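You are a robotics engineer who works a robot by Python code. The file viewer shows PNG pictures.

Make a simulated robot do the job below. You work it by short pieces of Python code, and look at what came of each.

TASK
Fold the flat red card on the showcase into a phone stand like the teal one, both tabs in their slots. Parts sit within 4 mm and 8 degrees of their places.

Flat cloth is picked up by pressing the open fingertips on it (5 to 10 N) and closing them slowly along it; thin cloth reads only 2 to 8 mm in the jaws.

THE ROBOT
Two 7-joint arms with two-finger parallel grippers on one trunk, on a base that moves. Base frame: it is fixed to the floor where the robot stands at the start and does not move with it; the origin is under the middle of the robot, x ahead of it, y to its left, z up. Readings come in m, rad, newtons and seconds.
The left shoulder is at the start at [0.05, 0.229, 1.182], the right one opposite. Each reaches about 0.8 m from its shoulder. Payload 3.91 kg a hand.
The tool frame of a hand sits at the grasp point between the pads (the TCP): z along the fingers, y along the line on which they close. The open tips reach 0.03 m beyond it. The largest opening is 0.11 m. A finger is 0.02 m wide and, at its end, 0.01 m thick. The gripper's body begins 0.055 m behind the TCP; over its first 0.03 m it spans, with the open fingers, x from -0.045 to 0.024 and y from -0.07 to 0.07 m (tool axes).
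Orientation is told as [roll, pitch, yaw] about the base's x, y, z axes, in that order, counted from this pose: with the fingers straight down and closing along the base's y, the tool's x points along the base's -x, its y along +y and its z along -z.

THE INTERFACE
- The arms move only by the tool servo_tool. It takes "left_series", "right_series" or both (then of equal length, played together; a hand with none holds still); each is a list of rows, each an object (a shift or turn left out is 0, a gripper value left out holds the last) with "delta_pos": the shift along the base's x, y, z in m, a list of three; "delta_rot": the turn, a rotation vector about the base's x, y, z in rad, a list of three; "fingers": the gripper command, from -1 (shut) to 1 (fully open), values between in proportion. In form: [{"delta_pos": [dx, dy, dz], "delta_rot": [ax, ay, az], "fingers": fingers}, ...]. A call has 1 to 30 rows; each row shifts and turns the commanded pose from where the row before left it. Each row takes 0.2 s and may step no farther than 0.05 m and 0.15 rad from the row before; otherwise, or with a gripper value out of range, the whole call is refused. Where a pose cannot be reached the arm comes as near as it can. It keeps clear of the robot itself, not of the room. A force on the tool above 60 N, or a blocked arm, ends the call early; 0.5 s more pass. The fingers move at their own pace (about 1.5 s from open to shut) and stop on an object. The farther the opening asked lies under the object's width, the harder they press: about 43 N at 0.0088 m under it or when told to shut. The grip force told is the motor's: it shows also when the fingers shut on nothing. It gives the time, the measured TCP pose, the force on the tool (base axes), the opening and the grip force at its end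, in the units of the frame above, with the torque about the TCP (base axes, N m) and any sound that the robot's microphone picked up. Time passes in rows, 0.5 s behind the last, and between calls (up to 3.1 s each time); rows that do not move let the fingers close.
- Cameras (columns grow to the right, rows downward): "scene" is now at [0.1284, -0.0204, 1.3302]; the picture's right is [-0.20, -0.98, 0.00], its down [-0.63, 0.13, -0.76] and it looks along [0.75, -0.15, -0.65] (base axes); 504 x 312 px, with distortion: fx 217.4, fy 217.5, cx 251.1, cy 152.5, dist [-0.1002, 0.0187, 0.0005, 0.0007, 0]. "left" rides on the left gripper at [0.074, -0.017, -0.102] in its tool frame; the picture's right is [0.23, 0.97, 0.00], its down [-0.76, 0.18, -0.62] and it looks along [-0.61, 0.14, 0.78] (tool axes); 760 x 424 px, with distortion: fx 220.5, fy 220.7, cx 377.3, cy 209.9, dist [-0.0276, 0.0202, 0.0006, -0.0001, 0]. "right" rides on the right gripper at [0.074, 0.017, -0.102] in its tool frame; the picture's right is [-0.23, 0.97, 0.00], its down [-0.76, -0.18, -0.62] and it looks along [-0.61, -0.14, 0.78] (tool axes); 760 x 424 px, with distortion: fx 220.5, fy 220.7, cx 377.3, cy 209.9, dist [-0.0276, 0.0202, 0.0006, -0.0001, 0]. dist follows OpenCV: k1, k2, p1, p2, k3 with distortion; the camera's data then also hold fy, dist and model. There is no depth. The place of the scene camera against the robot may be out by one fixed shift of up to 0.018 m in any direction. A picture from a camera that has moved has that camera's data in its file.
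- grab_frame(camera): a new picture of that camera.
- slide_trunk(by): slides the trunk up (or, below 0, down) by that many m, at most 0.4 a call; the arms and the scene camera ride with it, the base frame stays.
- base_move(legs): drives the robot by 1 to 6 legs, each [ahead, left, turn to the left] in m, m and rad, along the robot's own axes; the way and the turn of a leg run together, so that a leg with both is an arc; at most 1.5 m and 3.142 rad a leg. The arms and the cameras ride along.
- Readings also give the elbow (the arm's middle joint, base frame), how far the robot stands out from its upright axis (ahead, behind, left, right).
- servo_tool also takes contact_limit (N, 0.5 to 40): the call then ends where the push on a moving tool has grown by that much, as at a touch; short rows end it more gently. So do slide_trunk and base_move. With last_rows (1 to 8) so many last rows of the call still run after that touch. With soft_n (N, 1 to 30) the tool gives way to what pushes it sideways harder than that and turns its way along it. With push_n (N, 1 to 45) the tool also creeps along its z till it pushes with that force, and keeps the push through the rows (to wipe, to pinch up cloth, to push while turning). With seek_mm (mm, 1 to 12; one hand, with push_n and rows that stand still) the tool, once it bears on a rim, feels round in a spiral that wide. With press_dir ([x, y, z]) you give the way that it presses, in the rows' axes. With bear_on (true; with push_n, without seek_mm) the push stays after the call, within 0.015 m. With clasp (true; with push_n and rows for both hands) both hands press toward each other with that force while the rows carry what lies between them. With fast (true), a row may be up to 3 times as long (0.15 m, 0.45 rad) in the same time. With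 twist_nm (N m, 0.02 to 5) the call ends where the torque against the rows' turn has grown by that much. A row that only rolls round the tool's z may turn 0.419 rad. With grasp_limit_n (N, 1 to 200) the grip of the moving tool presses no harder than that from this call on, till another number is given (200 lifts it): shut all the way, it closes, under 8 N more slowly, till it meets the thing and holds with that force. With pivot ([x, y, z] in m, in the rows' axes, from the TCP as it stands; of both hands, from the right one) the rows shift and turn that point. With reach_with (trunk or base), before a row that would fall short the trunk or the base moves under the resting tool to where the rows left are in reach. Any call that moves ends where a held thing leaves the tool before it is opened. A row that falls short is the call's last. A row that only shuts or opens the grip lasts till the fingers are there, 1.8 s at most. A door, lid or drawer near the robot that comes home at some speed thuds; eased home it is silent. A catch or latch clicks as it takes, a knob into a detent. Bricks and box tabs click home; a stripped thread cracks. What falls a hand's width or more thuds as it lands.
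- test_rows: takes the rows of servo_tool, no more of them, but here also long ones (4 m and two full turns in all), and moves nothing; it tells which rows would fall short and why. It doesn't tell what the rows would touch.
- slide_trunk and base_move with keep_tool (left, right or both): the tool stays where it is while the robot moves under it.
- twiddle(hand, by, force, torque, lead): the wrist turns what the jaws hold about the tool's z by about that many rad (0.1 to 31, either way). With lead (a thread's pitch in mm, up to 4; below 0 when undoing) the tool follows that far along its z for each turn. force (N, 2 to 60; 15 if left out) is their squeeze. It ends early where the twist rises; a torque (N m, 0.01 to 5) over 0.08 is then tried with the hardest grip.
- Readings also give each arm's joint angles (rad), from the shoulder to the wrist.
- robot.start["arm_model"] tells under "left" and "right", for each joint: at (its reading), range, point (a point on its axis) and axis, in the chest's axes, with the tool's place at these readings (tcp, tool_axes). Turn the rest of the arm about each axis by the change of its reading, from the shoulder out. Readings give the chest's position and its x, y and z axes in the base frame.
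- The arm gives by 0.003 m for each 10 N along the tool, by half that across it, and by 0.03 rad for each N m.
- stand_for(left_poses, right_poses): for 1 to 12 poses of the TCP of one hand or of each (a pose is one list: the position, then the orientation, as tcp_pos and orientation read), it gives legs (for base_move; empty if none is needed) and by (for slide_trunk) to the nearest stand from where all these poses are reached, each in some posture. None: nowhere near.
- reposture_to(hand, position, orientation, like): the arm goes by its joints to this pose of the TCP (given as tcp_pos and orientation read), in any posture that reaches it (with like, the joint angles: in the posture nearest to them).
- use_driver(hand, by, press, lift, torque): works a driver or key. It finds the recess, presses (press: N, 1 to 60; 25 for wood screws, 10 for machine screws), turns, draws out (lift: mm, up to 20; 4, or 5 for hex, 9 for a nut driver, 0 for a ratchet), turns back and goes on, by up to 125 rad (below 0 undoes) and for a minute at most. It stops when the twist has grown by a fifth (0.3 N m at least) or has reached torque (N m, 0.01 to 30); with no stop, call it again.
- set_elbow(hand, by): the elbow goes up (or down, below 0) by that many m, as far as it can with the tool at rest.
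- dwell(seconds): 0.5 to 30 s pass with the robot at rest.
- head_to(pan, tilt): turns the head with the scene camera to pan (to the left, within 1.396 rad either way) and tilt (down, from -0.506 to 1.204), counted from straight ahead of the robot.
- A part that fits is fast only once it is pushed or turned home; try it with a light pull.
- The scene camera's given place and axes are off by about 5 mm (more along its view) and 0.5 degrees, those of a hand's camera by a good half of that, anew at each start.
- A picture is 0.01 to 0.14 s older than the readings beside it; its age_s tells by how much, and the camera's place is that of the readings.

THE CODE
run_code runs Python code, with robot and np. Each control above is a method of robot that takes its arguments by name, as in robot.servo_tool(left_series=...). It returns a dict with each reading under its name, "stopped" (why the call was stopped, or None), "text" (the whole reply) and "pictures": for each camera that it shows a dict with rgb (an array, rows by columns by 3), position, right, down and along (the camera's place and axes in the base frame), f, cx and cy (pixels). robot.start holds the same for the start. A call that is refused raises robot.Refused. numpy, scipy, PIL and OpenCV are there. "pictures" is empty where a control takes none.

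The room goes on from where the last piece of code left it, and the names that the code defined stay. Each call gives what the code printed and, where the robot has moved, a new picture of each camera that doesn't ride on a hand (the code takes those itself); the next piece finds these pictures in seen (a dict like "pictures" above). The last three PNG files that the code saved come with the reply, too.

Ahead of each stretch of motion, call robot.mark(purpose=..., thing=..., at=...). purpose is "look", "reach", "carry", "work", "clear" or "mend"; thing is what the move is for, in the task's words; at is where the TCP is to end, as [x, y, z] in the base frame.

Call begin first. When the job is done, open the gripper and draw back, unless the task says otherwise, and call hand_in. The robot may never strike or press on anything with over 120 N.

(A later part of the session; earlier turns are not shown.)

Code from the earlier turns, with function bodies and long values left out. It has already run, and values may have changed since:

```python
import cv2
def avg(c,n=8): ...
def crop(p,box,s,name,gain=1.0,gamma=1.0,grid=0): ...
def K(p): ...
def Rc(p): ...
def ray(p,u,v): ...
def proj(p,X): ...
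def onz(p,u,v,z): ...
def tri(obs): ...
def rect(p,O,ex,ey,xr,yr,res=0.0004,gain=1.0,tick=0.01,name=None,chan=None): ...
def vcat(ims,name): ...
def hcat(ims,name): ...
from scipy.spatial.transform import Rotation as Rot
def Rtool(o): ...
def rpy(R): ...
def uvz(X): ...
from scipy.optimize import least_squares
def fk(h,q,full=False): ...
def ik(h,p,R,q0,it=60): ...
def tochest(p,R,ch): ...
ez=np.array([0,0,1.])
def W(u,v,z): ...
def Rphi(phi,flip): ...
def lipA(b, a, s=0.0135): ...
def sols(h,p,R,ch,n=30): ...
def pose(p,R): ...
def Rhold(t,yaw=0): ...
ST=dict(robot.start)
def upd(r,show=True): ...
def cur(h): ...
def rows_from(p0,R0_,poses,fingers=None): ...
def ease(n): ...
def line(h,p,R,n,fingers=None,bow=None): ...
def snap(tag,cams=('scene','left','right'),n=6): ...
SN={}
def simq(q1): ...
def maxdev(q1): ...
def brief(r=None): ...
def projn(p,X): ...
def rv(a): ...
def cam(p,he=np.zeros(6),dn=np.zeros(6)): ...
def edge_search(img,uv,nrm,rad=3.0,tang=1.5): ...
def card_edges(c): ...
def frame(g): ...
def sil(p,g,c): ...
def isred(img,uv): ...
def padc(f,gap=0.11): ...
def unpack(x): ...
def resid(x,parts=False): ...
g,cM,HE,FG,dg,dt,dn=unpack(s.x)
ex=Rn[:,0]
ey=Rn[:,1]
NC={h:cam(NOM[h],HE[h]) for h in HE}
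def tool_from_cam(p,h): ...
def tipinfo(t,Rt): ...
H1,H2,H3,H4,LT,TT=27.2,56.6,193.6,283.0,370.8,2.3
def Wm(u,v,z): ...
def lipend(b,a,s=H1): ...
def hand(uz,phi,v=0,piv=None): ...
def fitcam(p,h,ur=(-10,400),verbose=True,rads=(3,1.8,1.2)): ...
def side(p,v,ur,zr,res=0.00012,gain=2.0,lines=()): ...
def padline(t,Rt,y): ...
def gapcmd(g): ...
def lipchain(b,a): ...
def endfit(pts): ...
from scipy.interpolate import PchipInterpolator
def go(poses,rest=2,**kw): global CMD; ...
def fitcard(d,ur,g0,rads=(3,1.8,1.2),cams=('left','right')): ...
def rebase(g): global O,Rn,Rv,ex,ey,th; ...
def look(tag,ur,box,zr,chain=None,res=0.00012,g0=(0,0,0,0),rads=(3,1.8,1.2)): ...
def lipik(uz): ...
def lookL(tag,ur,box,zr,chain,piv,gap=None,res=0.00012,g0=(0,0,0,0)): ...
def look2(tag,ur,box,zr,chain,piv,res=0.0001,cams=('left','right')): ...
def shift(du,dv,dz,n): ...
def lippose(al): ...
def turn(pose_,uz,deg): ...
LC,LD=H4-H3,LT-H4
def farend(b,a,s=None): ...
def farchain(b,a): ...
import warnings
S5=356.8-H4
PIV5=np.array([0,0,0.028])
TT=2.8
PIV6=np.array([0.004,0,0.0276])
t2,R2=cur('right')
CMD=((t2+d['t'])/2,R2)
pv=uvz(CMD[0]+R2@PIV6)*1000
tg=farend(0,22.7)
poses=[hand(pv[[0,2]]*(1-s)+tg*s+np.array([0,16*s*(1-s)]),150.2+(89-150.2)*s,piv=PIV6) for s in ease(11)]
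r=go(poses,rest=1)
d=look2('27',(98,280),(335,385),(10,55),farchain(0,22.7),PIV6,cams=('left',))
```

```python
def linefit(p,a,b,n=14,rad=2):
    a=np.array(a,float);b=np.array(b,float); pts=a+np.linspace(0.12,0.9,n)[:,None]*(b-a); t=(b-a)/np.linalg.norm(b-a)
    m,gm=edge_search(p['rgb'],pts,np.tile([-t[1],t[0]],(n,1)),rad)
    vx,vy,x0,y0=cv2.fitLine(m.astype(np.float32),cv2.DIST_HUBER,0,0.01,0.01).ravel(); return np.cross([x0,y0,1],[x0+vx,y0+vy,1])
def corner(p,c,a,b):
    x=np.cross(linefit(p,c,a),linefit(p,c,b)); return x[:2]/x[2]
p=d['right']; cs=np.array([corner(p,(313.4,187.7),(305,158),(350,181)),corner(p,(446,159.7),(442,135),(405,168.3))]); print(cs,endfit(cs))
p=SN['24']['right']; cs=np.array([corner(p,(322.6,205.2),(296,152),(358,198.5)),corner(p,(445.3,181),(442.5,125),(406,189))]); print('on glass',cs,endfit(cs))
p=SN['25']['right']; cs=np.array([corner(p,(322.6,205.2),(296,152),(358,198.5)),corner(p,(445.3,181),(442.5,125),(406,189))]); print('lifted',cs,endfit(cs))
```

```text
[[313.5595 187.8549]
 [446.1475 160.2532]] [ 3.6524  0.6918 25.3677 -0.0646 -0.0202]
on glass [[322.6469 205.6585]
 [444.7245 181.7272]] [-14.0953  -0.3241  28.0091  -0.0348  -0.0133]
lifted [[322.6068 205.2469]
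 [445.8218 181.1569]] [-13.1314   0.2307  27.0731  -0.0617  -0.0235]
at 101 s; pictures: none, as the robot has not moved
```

```python
robot.mark(purpose='reach',thing='red card',at=list(cur('right')[0]))
r=upd(robot.servo_tool(right_series=[dict(delta_pos=[float(x) for x in ez*0.001+ey*0.0004],fingers=-1)]+[{}]*5,grasp_limit_n=14),False); brief(r)
p=avg('right',6); cs=np.array([corner(p,(313.4,186.7),(305,158),(350,180)),corner(p,(445,159),(441.5,135),(405,167.5))]); e=endfit(cs); print(cs,e)
if 0.087<ST['right_finger_gap']<0.0905 and e[2]<27.3:
    PIV6=np.array([e[0]-0.5,0,e[2]+1.0])/1000
    CMD=hand(farend(0,22.7),89,piv=PIV6)
    KF=PchipInterpolator([0,0.25,0.55,1],[[0,22.7,89],[2,44,102],[12,72,104],[45,100,100]])
    poses=[hand(farend(b,a),p_,piv=PIV6) for b,a,p_ in KF(ease(26))]
    robot.mark(purpose='work',thing='red card',at=list(poses[-1][0]))
    r=go(poses,rest=1); print(ST['right_joint angles'])
    d=look2('28',(98,185),(150,270),(40,135),farchain(45,100),PIV6,res=0.00022,cams=('left',))
    crop(d['right'],(285,130,475,250),7,'b.png',gain=1.4,grid=5); crop(d['left'],(0,0,760,424),1.5,'a.png',gain=1.5,grid=50)
```

```text
stopped: None []
left uvz [150.9  51.6  24.3] [-0.013, 1.075, 1.462] F [-0.8, -0.8, 22.0] T [-0.49, 0.03, -0.02] gap 0.0 31.1
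right uvz [366.9  -0.2  60.7] [0.003, 0.018, -0.104] F [0.7, -0.5, -0.4] T [0.02, 0.02, 0.04] gap 0.0891 11.2
[[312.2275 186.622 ]
 [445.5069 159.4145]] [ 4.6674  0.2616 25.183  -0.2422 -0.0747]
stopped: None []
left uvz [150.9  51.6  24.3] [-0.013, 1.075, 1.462] F [-0.6, 0.0, 22.6] T [-0.43, 0.07, 0.01] gap 0.0 31.2
right uvz [184.4   0.6 139.6] [0.0, -0.178, -0.106] F [1.1, 0.1, 0.6] T [0.05, -0.09, 0.04] gap 0.0891 10.9
[1.71, 0.939, -1.48, 1.946, 1.555, -1.681, 1.288]
card [-0.3  0.6  0.  -3.7] cams [ 0.1 -0.2 -0.6  0.6 -0.2  0.2] [np.int64(42)] 0.06
pivot vision [184.    1.1 112.2] reading [185.2   0.7 113.1] cmd [185.2   0.1 112.2] y axis [-0.002   1.      0.0017] phi 100.0
at 108 s; pictures: scene, c.png, b.png, a.png
```

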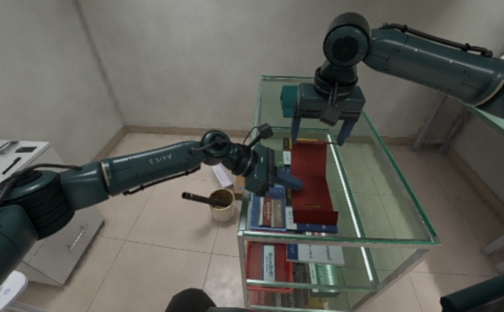

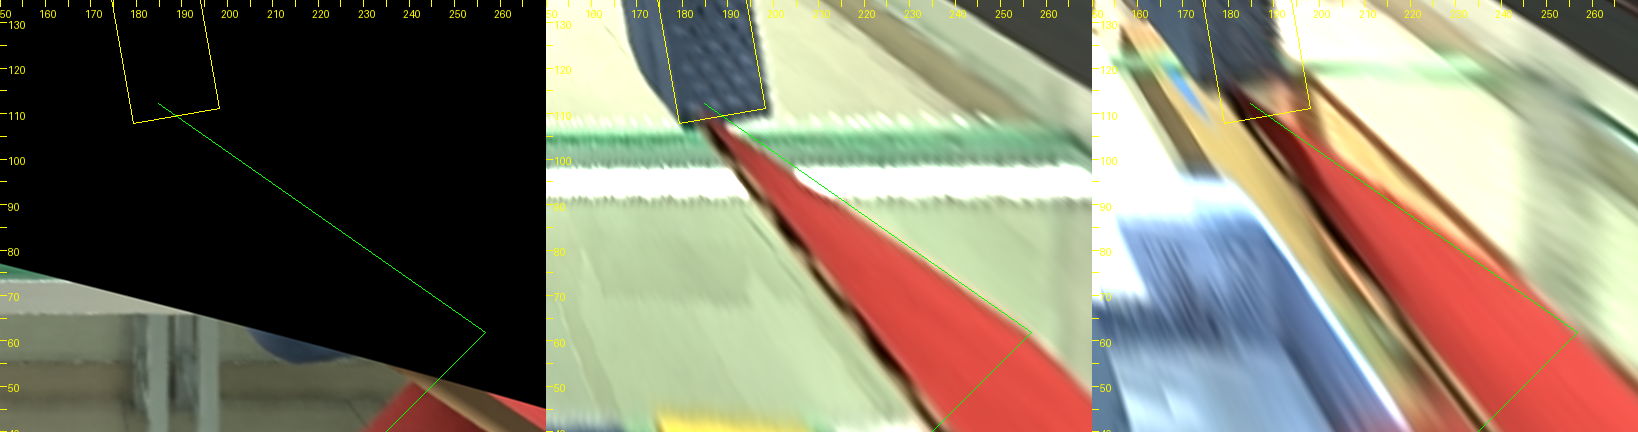

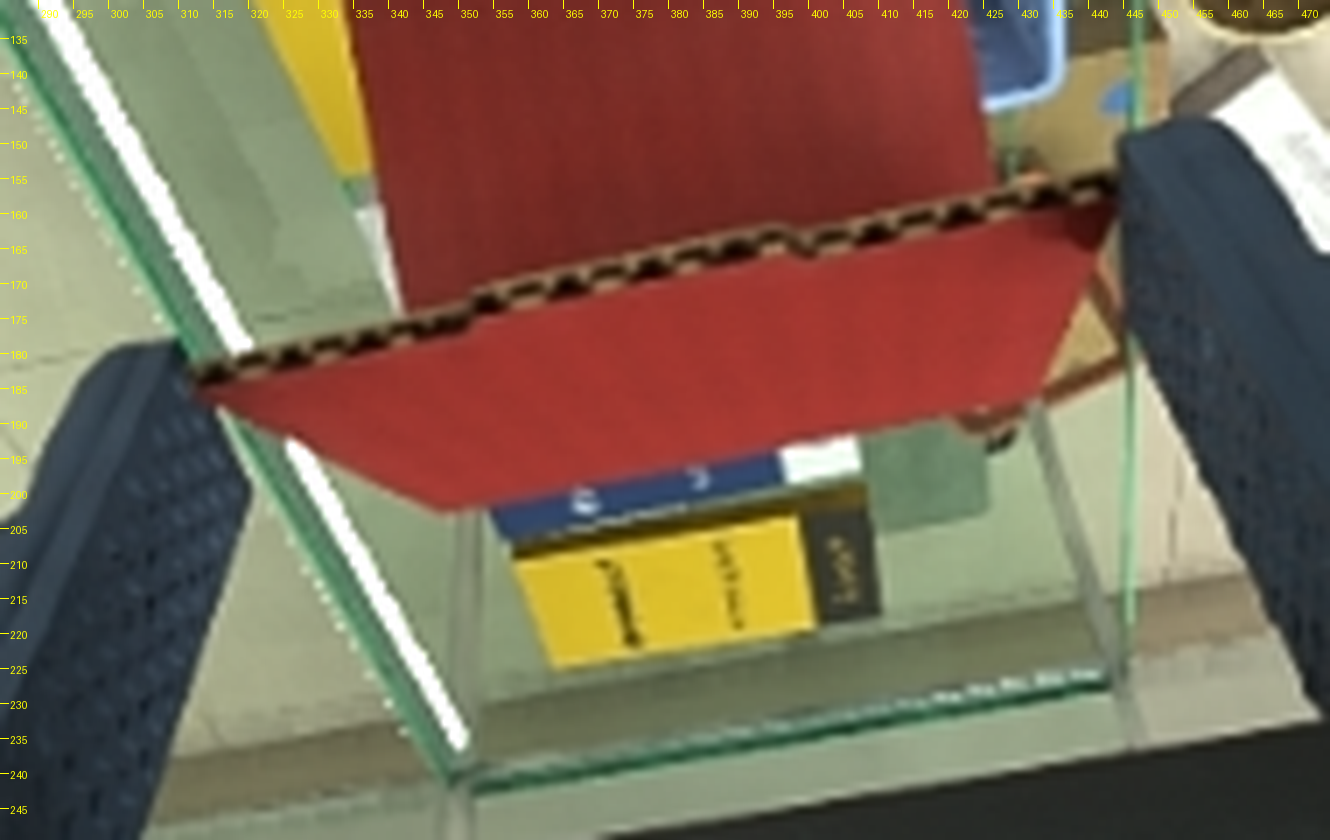

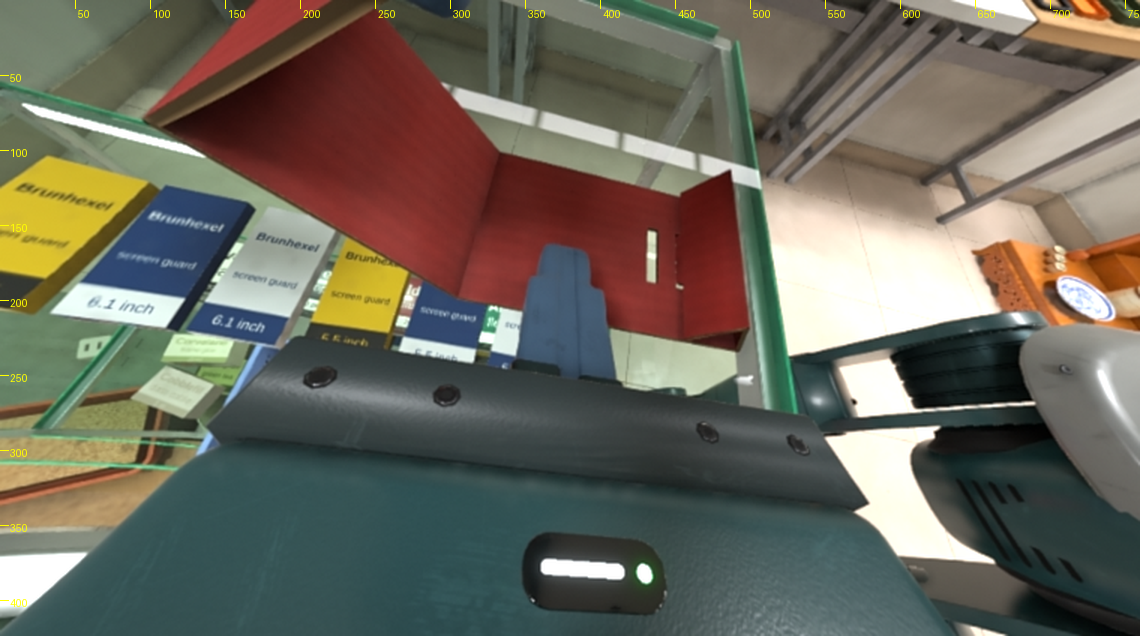

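```python
e=endfit(np.array([[311.3,183.2],[443.8,156]])); print(e)
PIV6=np.array([e[0],0,e[2]])/1000
pv=uvz(CMD[0]+CMD[1]@PIV6)*1000; off=pv[[0,2]]-farend(45,100); print(pv,off)
KF=PchipInterpolator([0,0.45,0.8,1],[[45,100,100],[78,108,97],[102,114,95],[113,119,94]])
ss=ease(22)
poses=[hand(farend(b,a)+off*(1-s),p_,v=pv[1]-0.3*s,piv=PIV6) for s,(b,a,p_) in zip(ss,KF(ss))]
tr=robot.test_rows(right_series=rows_from(CMD[0],CMD[1],poses))['text']; print(tr,farend(113,119))
if tr.startswith('every'):
    robot.mark(purpose='work',thing='red card',at=list(poses[-1][0]))
    r=go(poses,rest=2); print(ST['right_joint angles'])
    d=snap('29',cams=('left','right'),n=8)
    cl=cam(d['left'],HE['left'],np.array([0.1,-0.2,-0.6,0.6,-0.2,0.2])/1000); cr=cam(d['right'],HE['right']); t,Rt=tool_from_cam(cr,'right'); t2,R2=cur('right')
    print(uvz(t+Rt@PIV6)*1000,uvz(t2+R2@PIV6)*1000)
    hcat([side(c_,v,(75,135),(-8,45),res=0.00011,lines=[(padline(t,Rt,v/1000),(255,255,0)),(farchain(113,119),(0,255,0))]) for c_,v in [(cl,45),(cr,-45),(cr,45)]],'c.png')
    crop(d['right'],(275,90,475,250),7,'b.png',gain=1.5,grid=5); crop(d['left'],(0,0,760,424),2,'a.png',gain=1.5,grid=50)
```

```text
[ 6.2174 -0.2358 27.2727 -0.2868 -0.0852]
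[183.3411   0.0807 110.7463] [-1.5527 -1.4291]
every row is in reach [104.6136  11.7058]
stopped: None []
left uvz [150.8  51.7  24.3] [-0.014, 1.075, 1.461] F [0.8, -0.2, 20.9] T [-0.46, 0.01, 0.02] gap 0.0 30.8
right uvz [106.2   0.9  40.7] [0.009, -0.069, -0.106] F [-0.8, 2.1, 2.8] T [0.06, -0.11, 0.16] gap 0.0891 11.6
[1.524, 1.012, -1.576, 2.197, 1.459, -1.532, 1.475]
[102.86     0.646   13.4736] [101.9102   1.1354  13.0604]
at 113 s; pictures: scene, c.png, b.png, a.png
```

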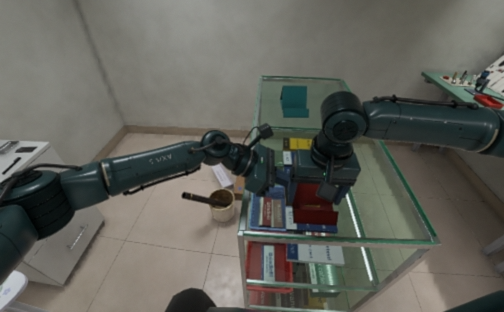

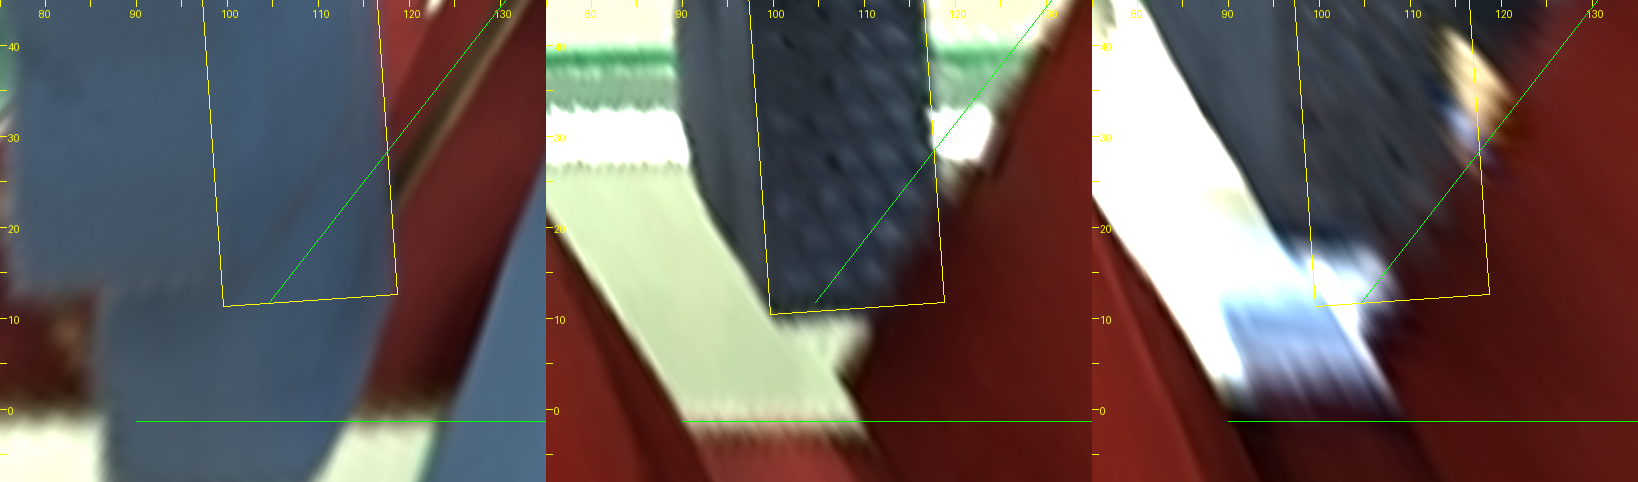

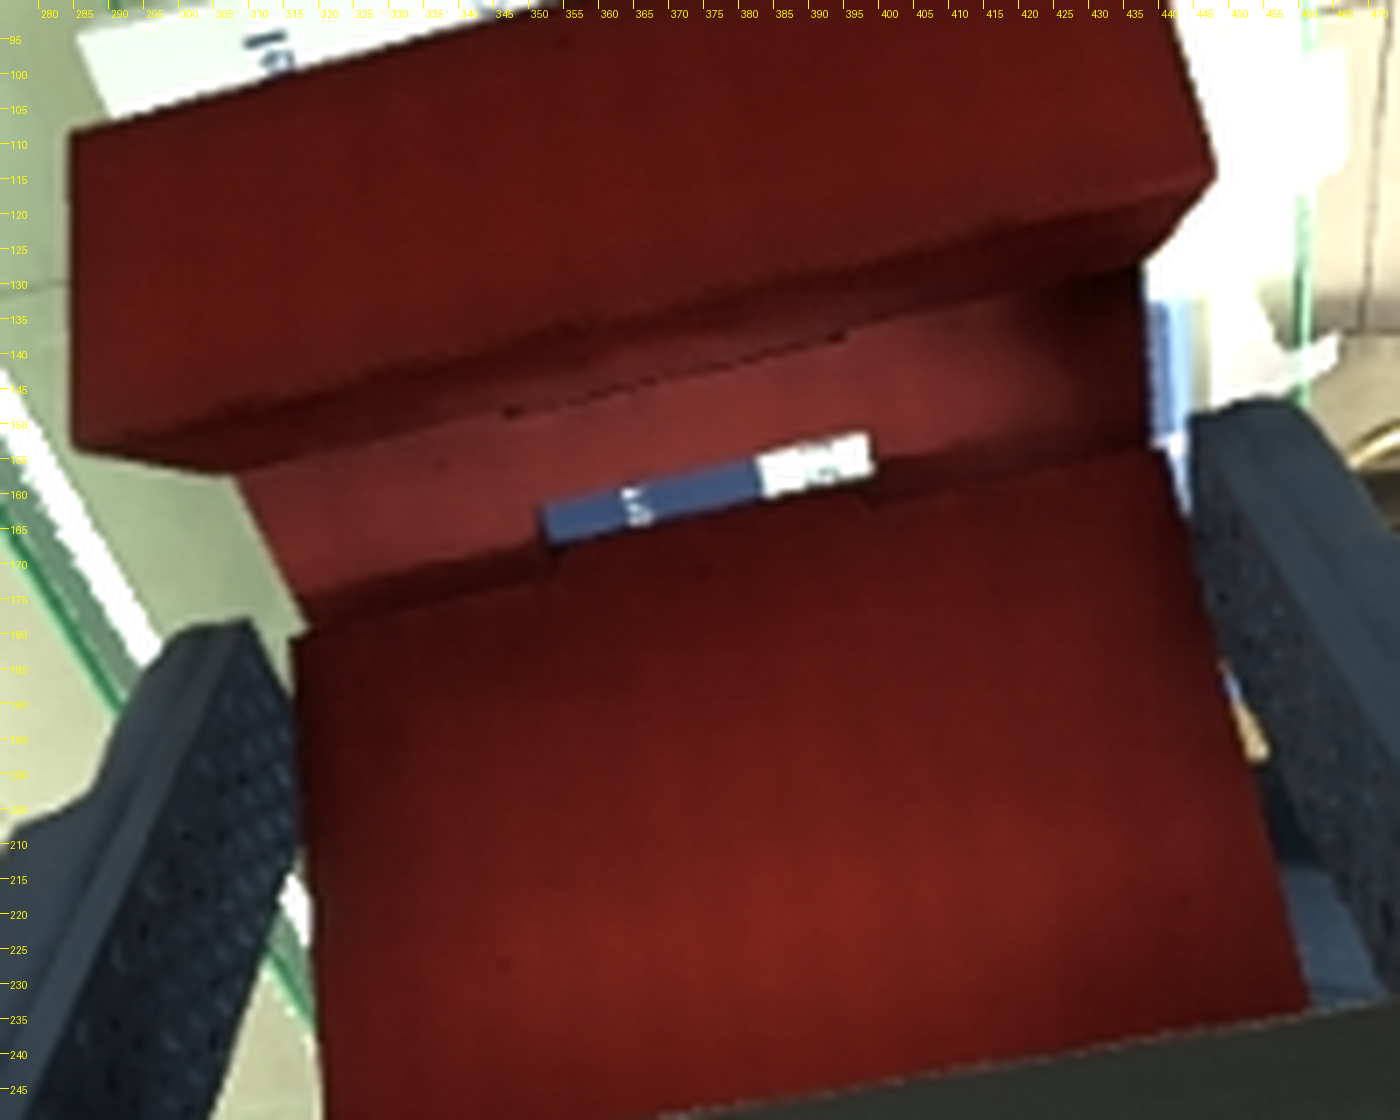

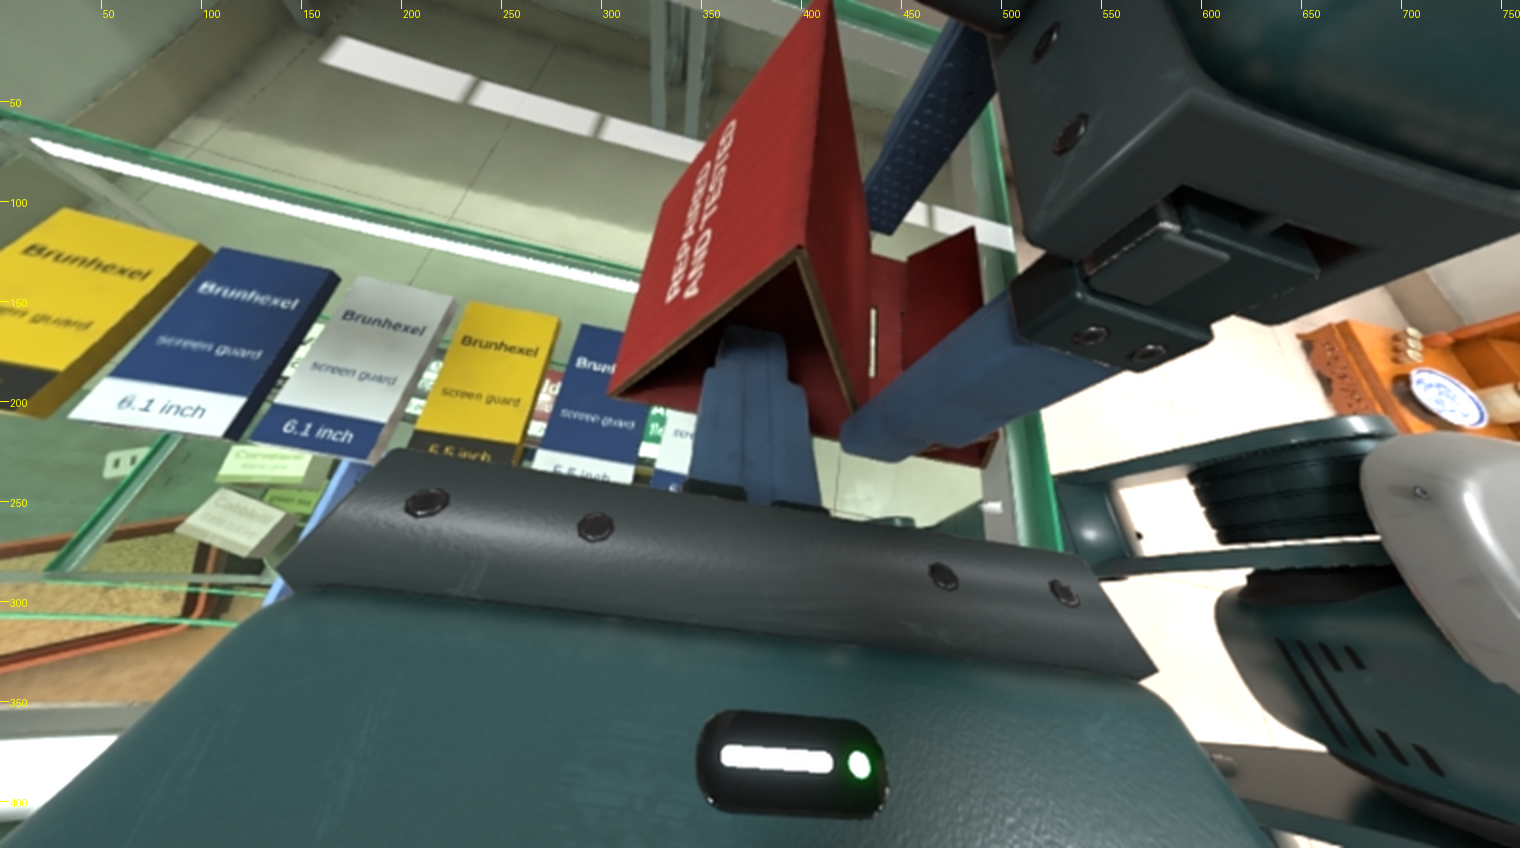

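```python
p=d['right']
obs=[((351.3,161.6),(100.4,-16.9,0)),((398.2,151.2),(100.4,16.9,0)),((284.3,108.2),(55.3,-45,-1)),((311,163.5),None),((438.3,140),None)]
def f(x):
    c=cam(p,HE['right'],x/1000); R=[]
    for uv,X in obs[:3]: R+=list((projn(c,Wm(*X))[0]-uv)/0.4)
    return np.r_[R,x/[1.5,1.5,1.5,2.5,2.5,2.5]]
s=least_squares(f,np.zeros(6)); print(s.x,np.round(s.fun[:6]*0.4,2)); cr=cam(p,HE['right'],s.x/1000)
t,Rt=tool_from_cam(cr,'right'); print('piv6',uvz(t+Rt@PIV6)*1000)
cs=np.array([[315.8,180.7],[440.7,153.2]])
f2=lambda x:(projn(cr,np.array([Wm(x[0],-45,x[1]),Wm(x[0],45,x[1])]))-cs).ravel()
s2=least_squares(f2,[106,4]); print('outer corner of the end',s2.x,s2.fun)
def outline(b,a):
    al=np.radians(a+b); n=np.array([np.sin(al),-np.cos(al)])*TT/2
    return [tuple(farend(b,a,0)+n),tuple(farend(b,a)+n),tuple(farend(b,a)-n),tuple(farend(b,a,0)-n),tuple(farend(b,a,0)),(H3,-TT/2)]
ba=least_squares(lambda x:np.array(outline(*x)[1])-s2.x,[116,121]).x; print(ba,farend(*ba),farend(*ba,LD+3.5))
side(cl,45,(90,200),(-8,85),res=0.00012,lines=[(outline(*ba),(0,255,0))]).save('c.png')
crop(d['left'],(410,120,470,230),10,'a.png',gain=2.5,grid=5)
crop(p,(305,135,455,195),10,'b.png',gain=2.6,grid=5)
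```

```text
[-0.8568  0.3406 -1.4945 -0.4295 -1.1472  1.5432] [ 0.17  0.41 -0.25  0.22  0.03 -0.52]
piv6 [101.9472  -0.1857  14.8178]
outer corner of the end [105.2698   6.3071] [ 0.2678  0.0172  0.4302 -0.1493]
[115.9209 120.8766] [106.4413   5.5404] [104.5247   2.6118]
at 113 s; pictures: c.png, a.png, b.png
```

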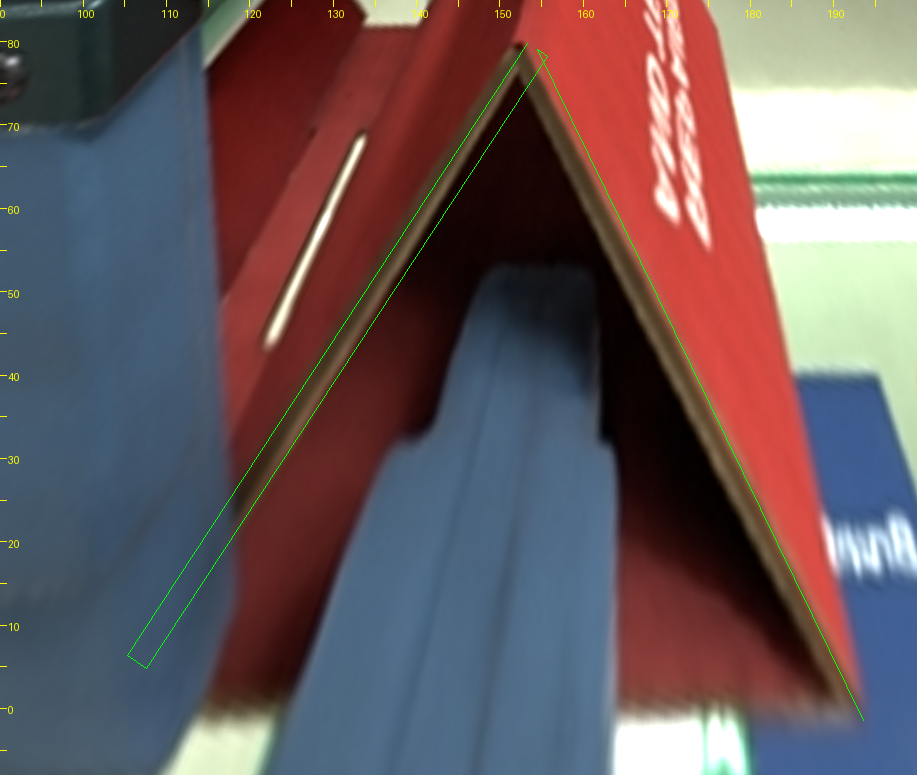

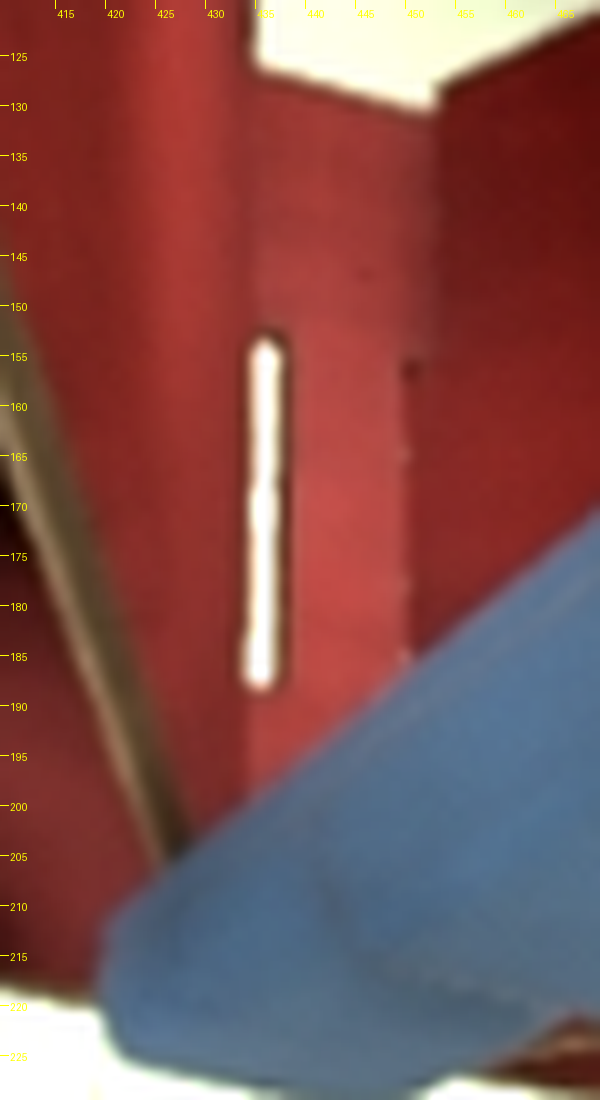

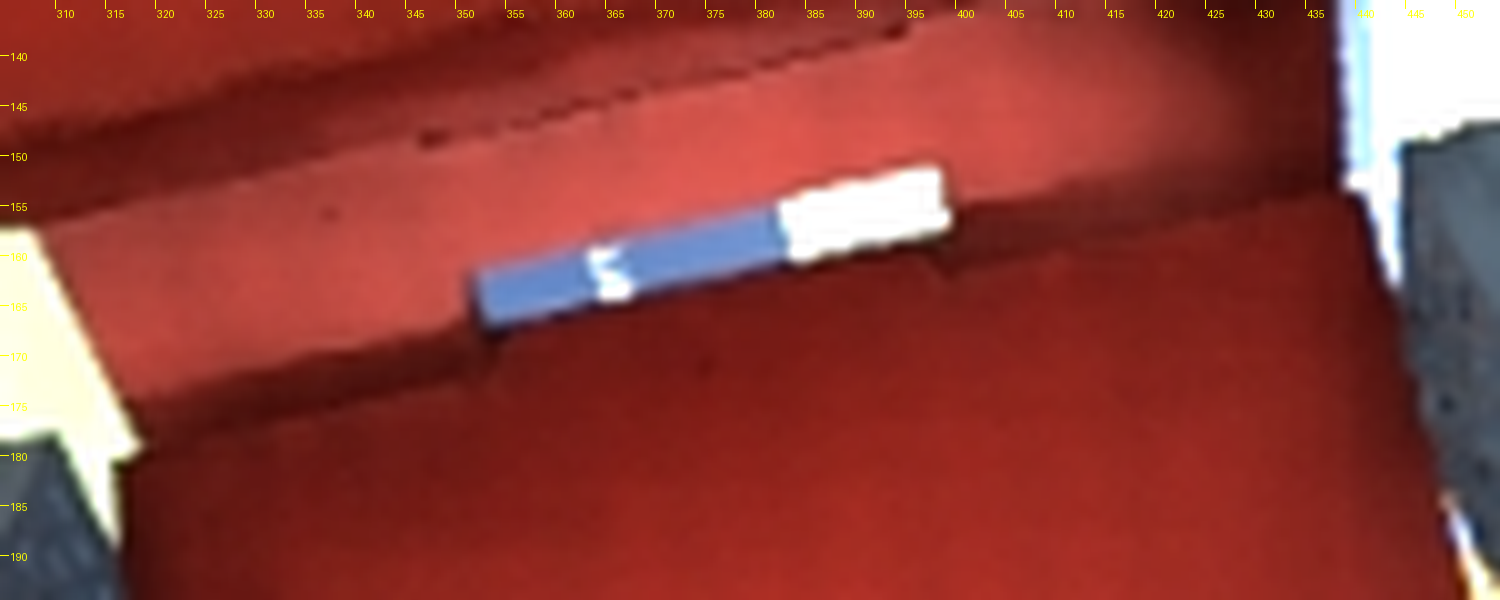

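```python
poses=[]
for s in ease(9):
    q_=turn(CMD,(106.4,5.0),-2.6*s); poses.append((q_[0]+(-ex*1.9*min(1,1.6*s)-ez*7.5*s)/1000,q_[1]))
robot.mark(purpose='work',thing='tab',at=list(poses[-1][0]))
r=go(poses,rest=3,contact_limit=12,grasp_limit_n=25); print([l for l in r['text'].split('\n') if 'heard' in l or 'mean' in l])
d=snap('30',cams=('left','right'),n=8)
cl=cam(d['left'],HE['left'],np.array([0.1,-0.2,-0.6,0.6,-0.2,0.2])/1000)
side(cl,45,(90,200),(-8,85),res=0.00014,lines=[(outline(119.9,119.3),(0,255,0))]).save('c.png')
crop(d['left'],(410,120,470,230),8,'a.png',gain=2.5,grid=5)
crop(d['right'],(305,135,455,195),10,'b.png',gain=2.6,grid=5)
```

```text
stopped: stopped in row 8 (right hand): the force on the tool changed by as much as was asked; the commanded pose now lies on the row's line, as far along as the tool got []
left uvz [150.8  51.6  24.3] [-0.014, 1.075, 1.461] F [1.4, -0.1, 20.7] T [-0.45, 0.07, -0.01] gap 0.0 31.0
right uvz [107.3  -0.2  39.4] [0.007, -0.106, -0.11] F [-1.1, -0.3, 1.7] T [0.03, -0.04, -0.01] gap 0.0888 23.6
[]
at 115 s; pictures: scene, c.png, a.png, b.png
```

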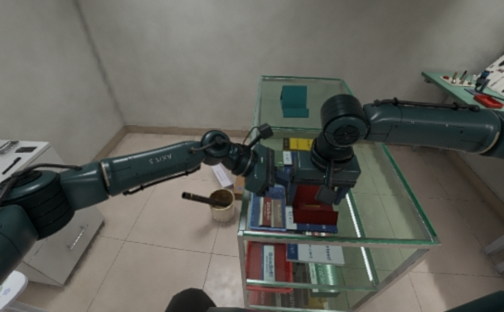

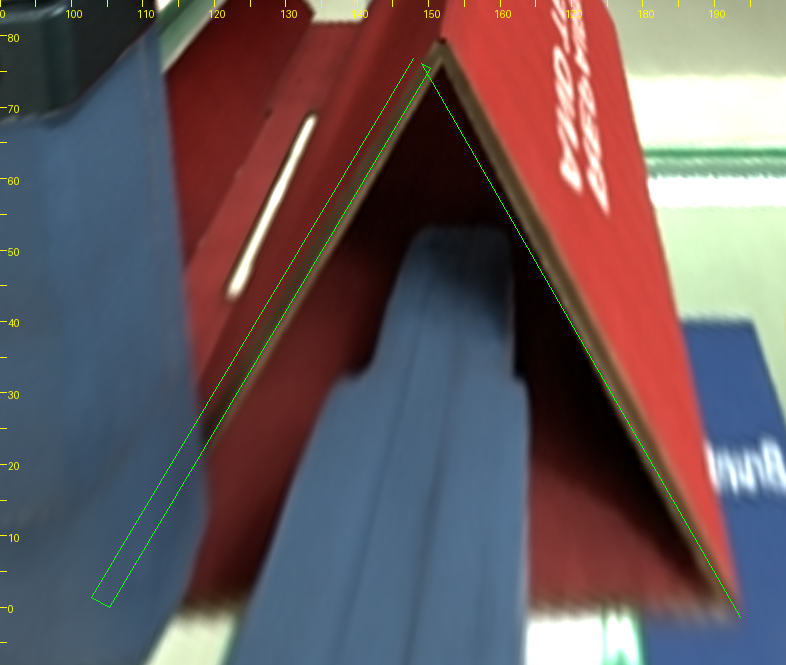

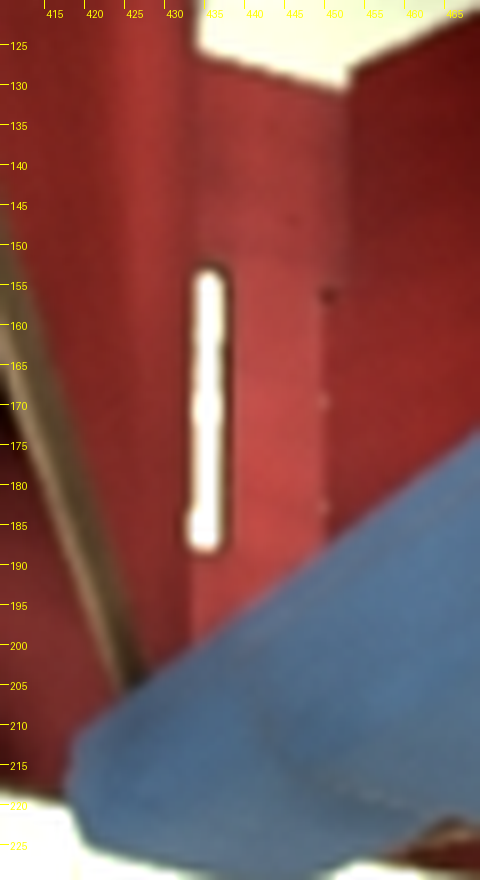

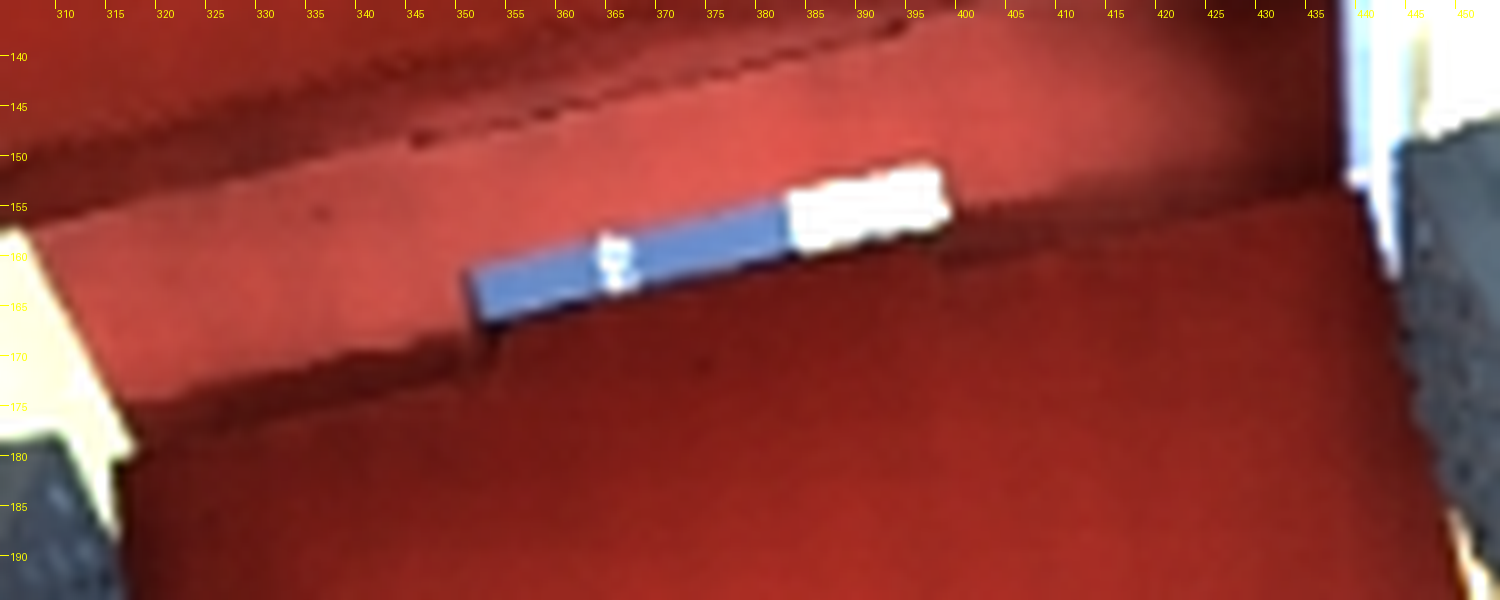

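```python
CMD=cur('right')
st_=[(-0.8,0.2),(-1.7,0.2),(-2.3,0),(-2.5,-0.6),(-2.6,-1.4),(-2.7,-2.3),(-2.8,-3.2),(-2.9,-4.1),(-3.0,-5.0),(-3.0,-5.8),(-3.0,-6.4)]
poses=[(CMD[0]+(ex*a+ez*b)/1000,CMD[1]) for a,b in st_]
robot.mark(purpose='work',thing='tab',at=list(poses[-1][0]))
r=go(poses,rest=3,contact_limit=14); print([l for l in r['text'].split('\n') if 'heard' in l or 'mean' in l])
def chk(tag):
    d=snap(tag,cams=('left','right'),n=8)
    cl=cam(d['left'],HE['left'],np.array([0.1,-0.2,-0.6,0.6,-0.2,0.2])/1000)
    side(cl,45,(90,200),(-8,85),res=0.00014,lines=[(outline(119.9,119.3),(0,255,0))]).save('c.png')
    crop(d['left'],(410,120,470,230),8,'a.png',gain=2.5,grid=5)
    crop(d['right'],(305,125,455,195),10,'b.png',gain=2.6,grid=5); return d
d=chk('31')
```

```text
stopped: None []
left uvz [150.7  51.7  24.3] [-0.014, 1.075, 1.459] F [0.8, 0.1, 20.6] T [-0.49, 0.03, 0.02] gap 0.0 31.0
right uvz [102.8   0.2  37.3] [0.009, -0.115, -0.108] F [-0.2, 1.1, 6.2] T [-0.07, -0.23, 0.01] gap 0.0888 24.3
['left_mean force: [-0.05, -0.41, 21.05]', 'right_mean force: [-1.48, 0.49, 6.84]', 'heard: click']
at 118 s; pictures: scene, c.png, a.png, b.png
```

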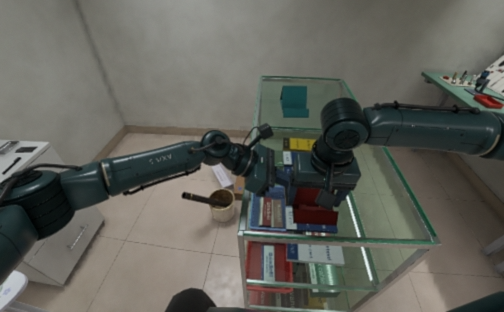

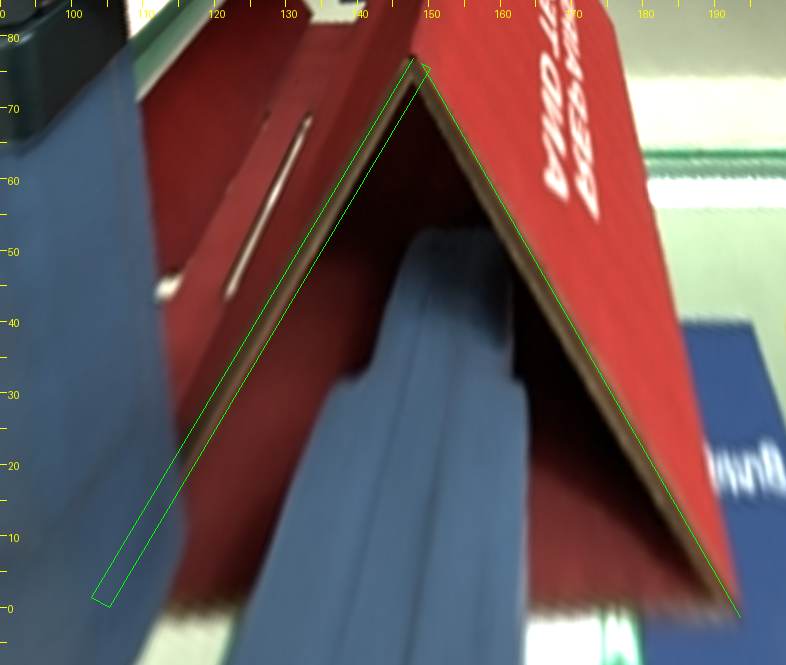

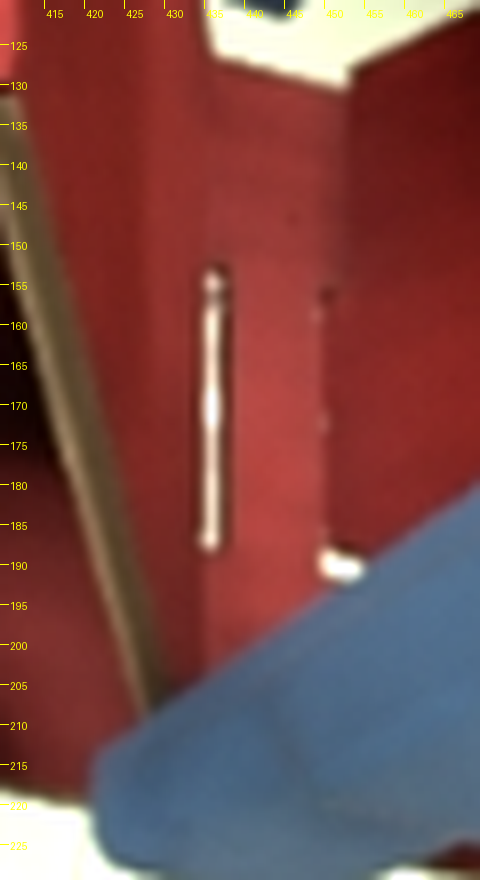

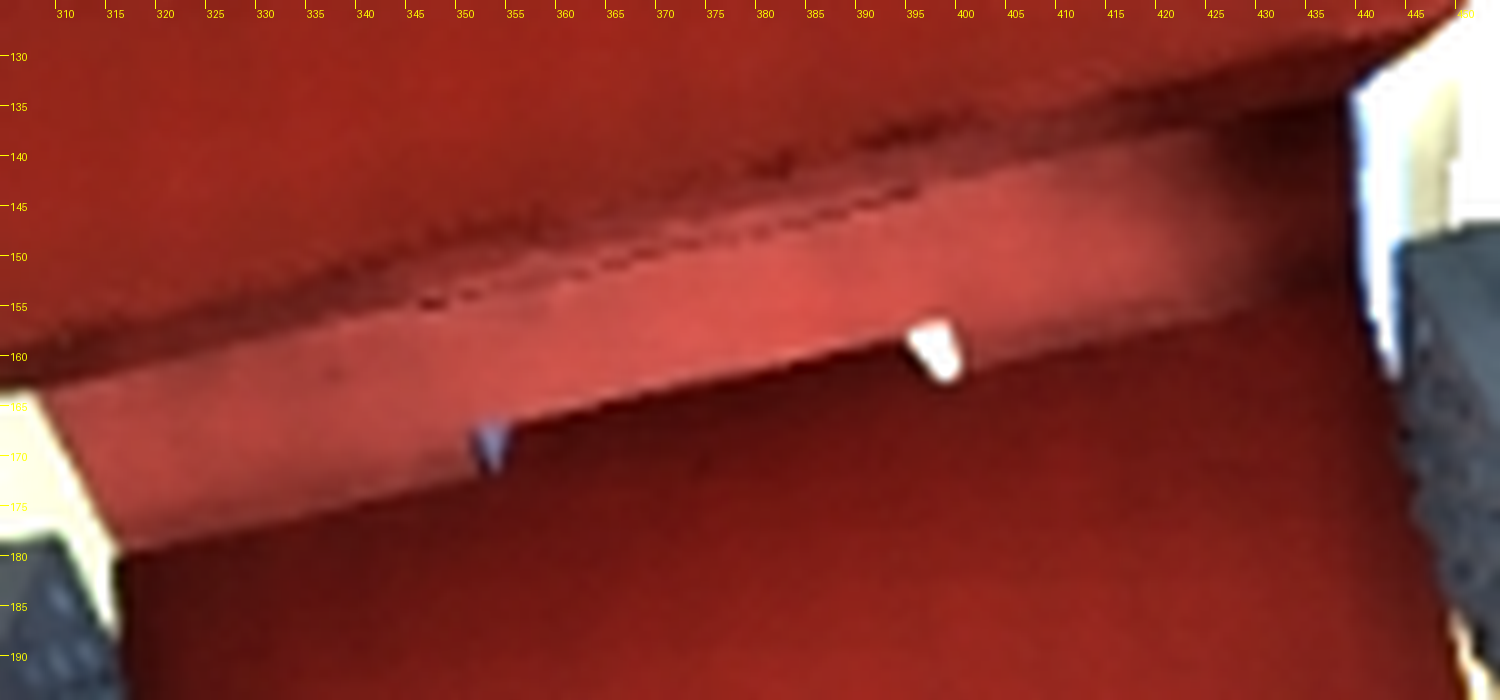

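```python
poses=shift(0,0,5.5,5)
robot.mark(purpose='work',thing='tab',at=list(poses[-1][0]))
r=go(poses,rest=3); print([l for l in r['text'].split('\n') if 'heard' in l or 'mean' in l])
d=chk('32')
```

```text
stopped: None []
left uvz [150.8  51.5  24.3] [-0.012, 1.076, 1.463] F [-0.7, 0.4, 21.6] T [-0.49, 0.08, -0.01] gap 0.0 31.0
right uvz [103.8   0.9  38.2] [0.006, -0.103, -0.108] F [-0.1, -1.0, -1.3] T [0.0, -0.04, 0.03] gap 0.0888 23.9
['left_mean force: [-0.35, 0.59, 21.85]', 'right_mean force: [0.29, -0.78, -1.77]']
at 120 s; pictures: scene, c.png, a.png, b.png
```

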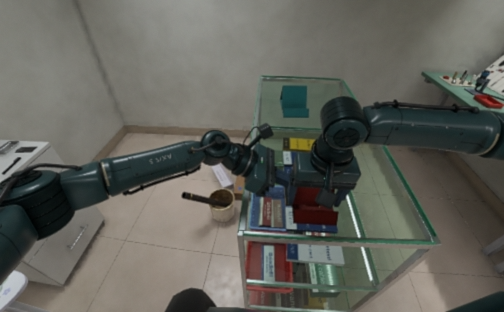

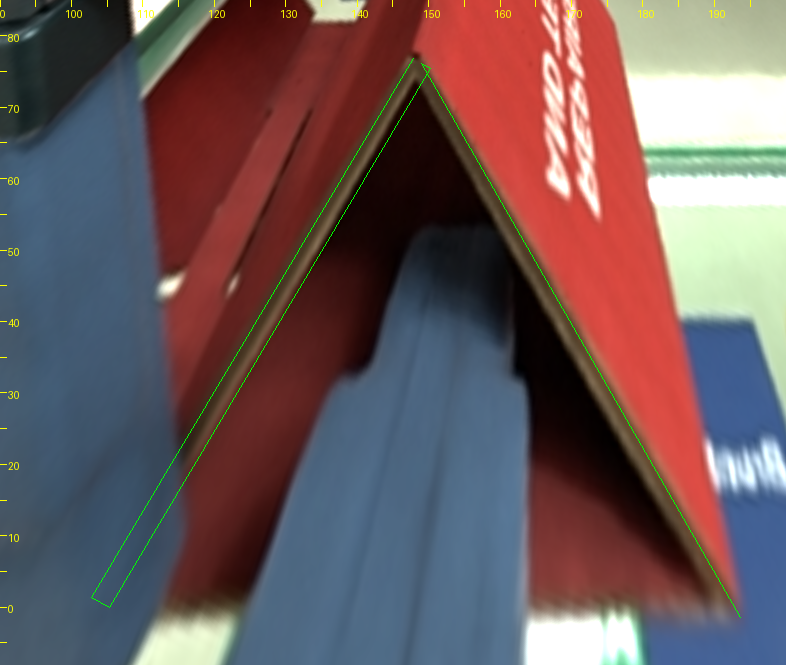

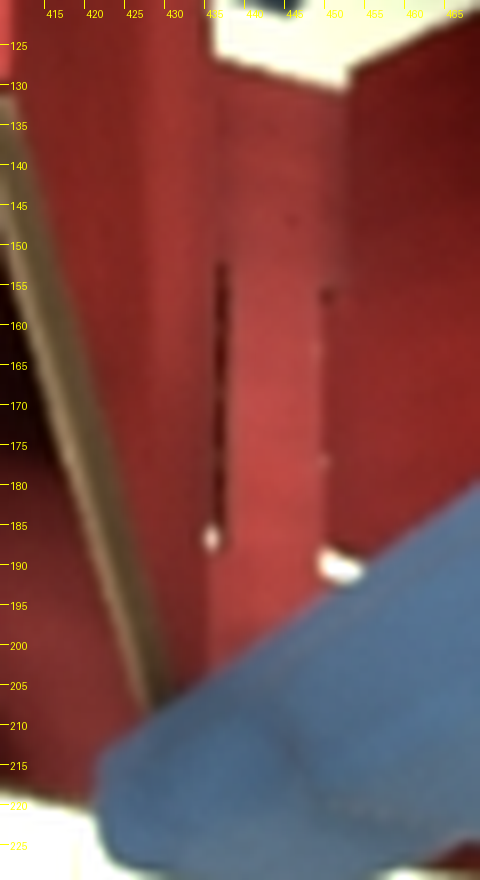

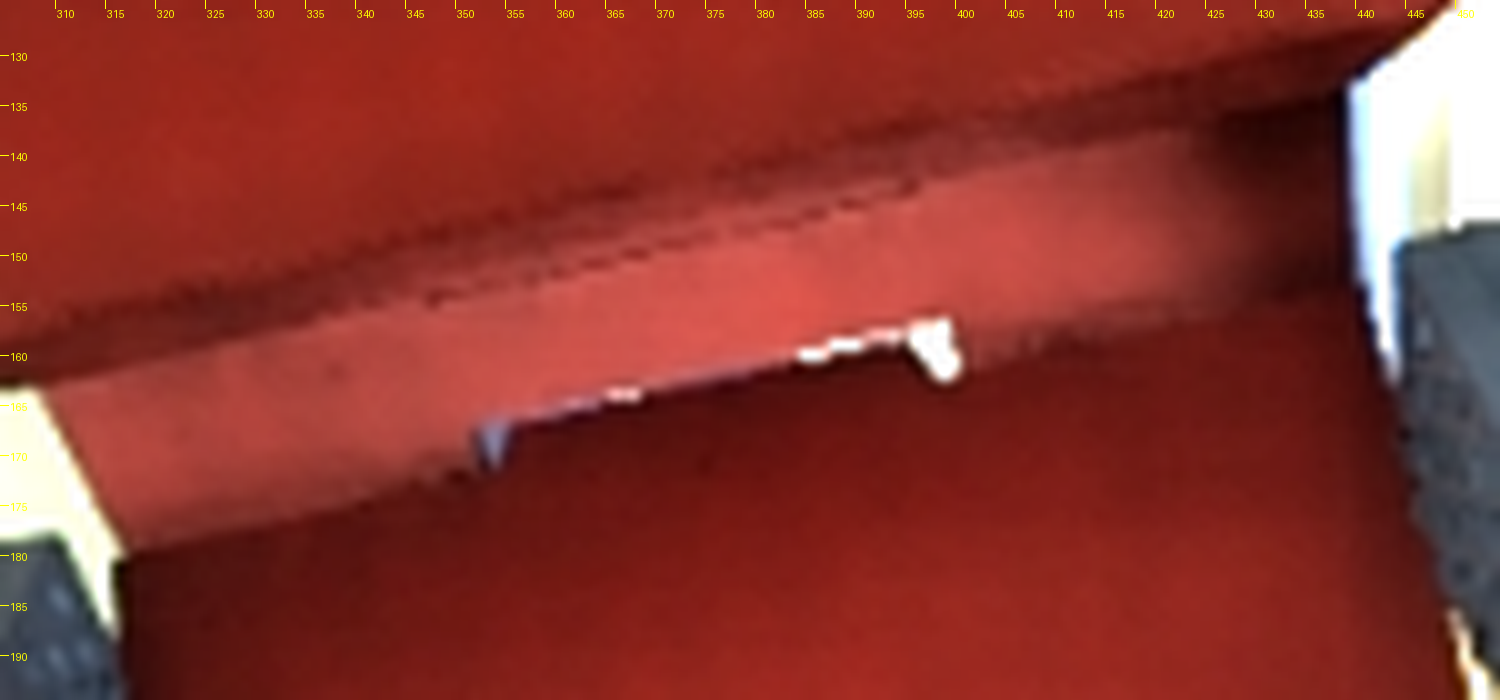

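```python
poses=[(CMD[0]+ez*0.14*s-ex*0.012*np.sin(np.pi*s/2),CMD[1]) for s in ease(7)]
robot.mark(purpose='clear',thing='phone stand',at=list(poses[-1][0]))
r=upd(robot.servo_tool(right_series=[dict(fingers=1)]+rows_from(CMD[0],CMD[1],poses)),False); brief(r); CMD=poses[-1]
print([l for l in r['text'].split('\n') if 'heard' in l])
d=snap('33',cams=('left','right'),n=6)
cl=cam(d['left'],HE['left'],np.array([0.1,-0.2,-0.6,0.6,-0.2,0.2])/1000)
side(cl,45,(45,200),(-8,85),res=0.00014,lines=[(outline(119.9,119.3),(0,255,0)),(lipchain(121.5,117),(0,255,0))]).save('c.png')
```

```text
stopped: None []
left uvz [150.8  51.5  24.3] [-0.012, 1.076, 1.463] F [0.2, -0.3, 22.3] T [-0.45, 0.06, 0.04] gap 0.0 31.3
right uvz [ 90.8   1.  179.2] [0.006, -0.105, -0.108] F [-0.1, 0.4, -0.1] T [-0.01, -0.05, -0.02] gap 0.1096 0.0
[]
at 122 s; pictures: scene, c.png
```

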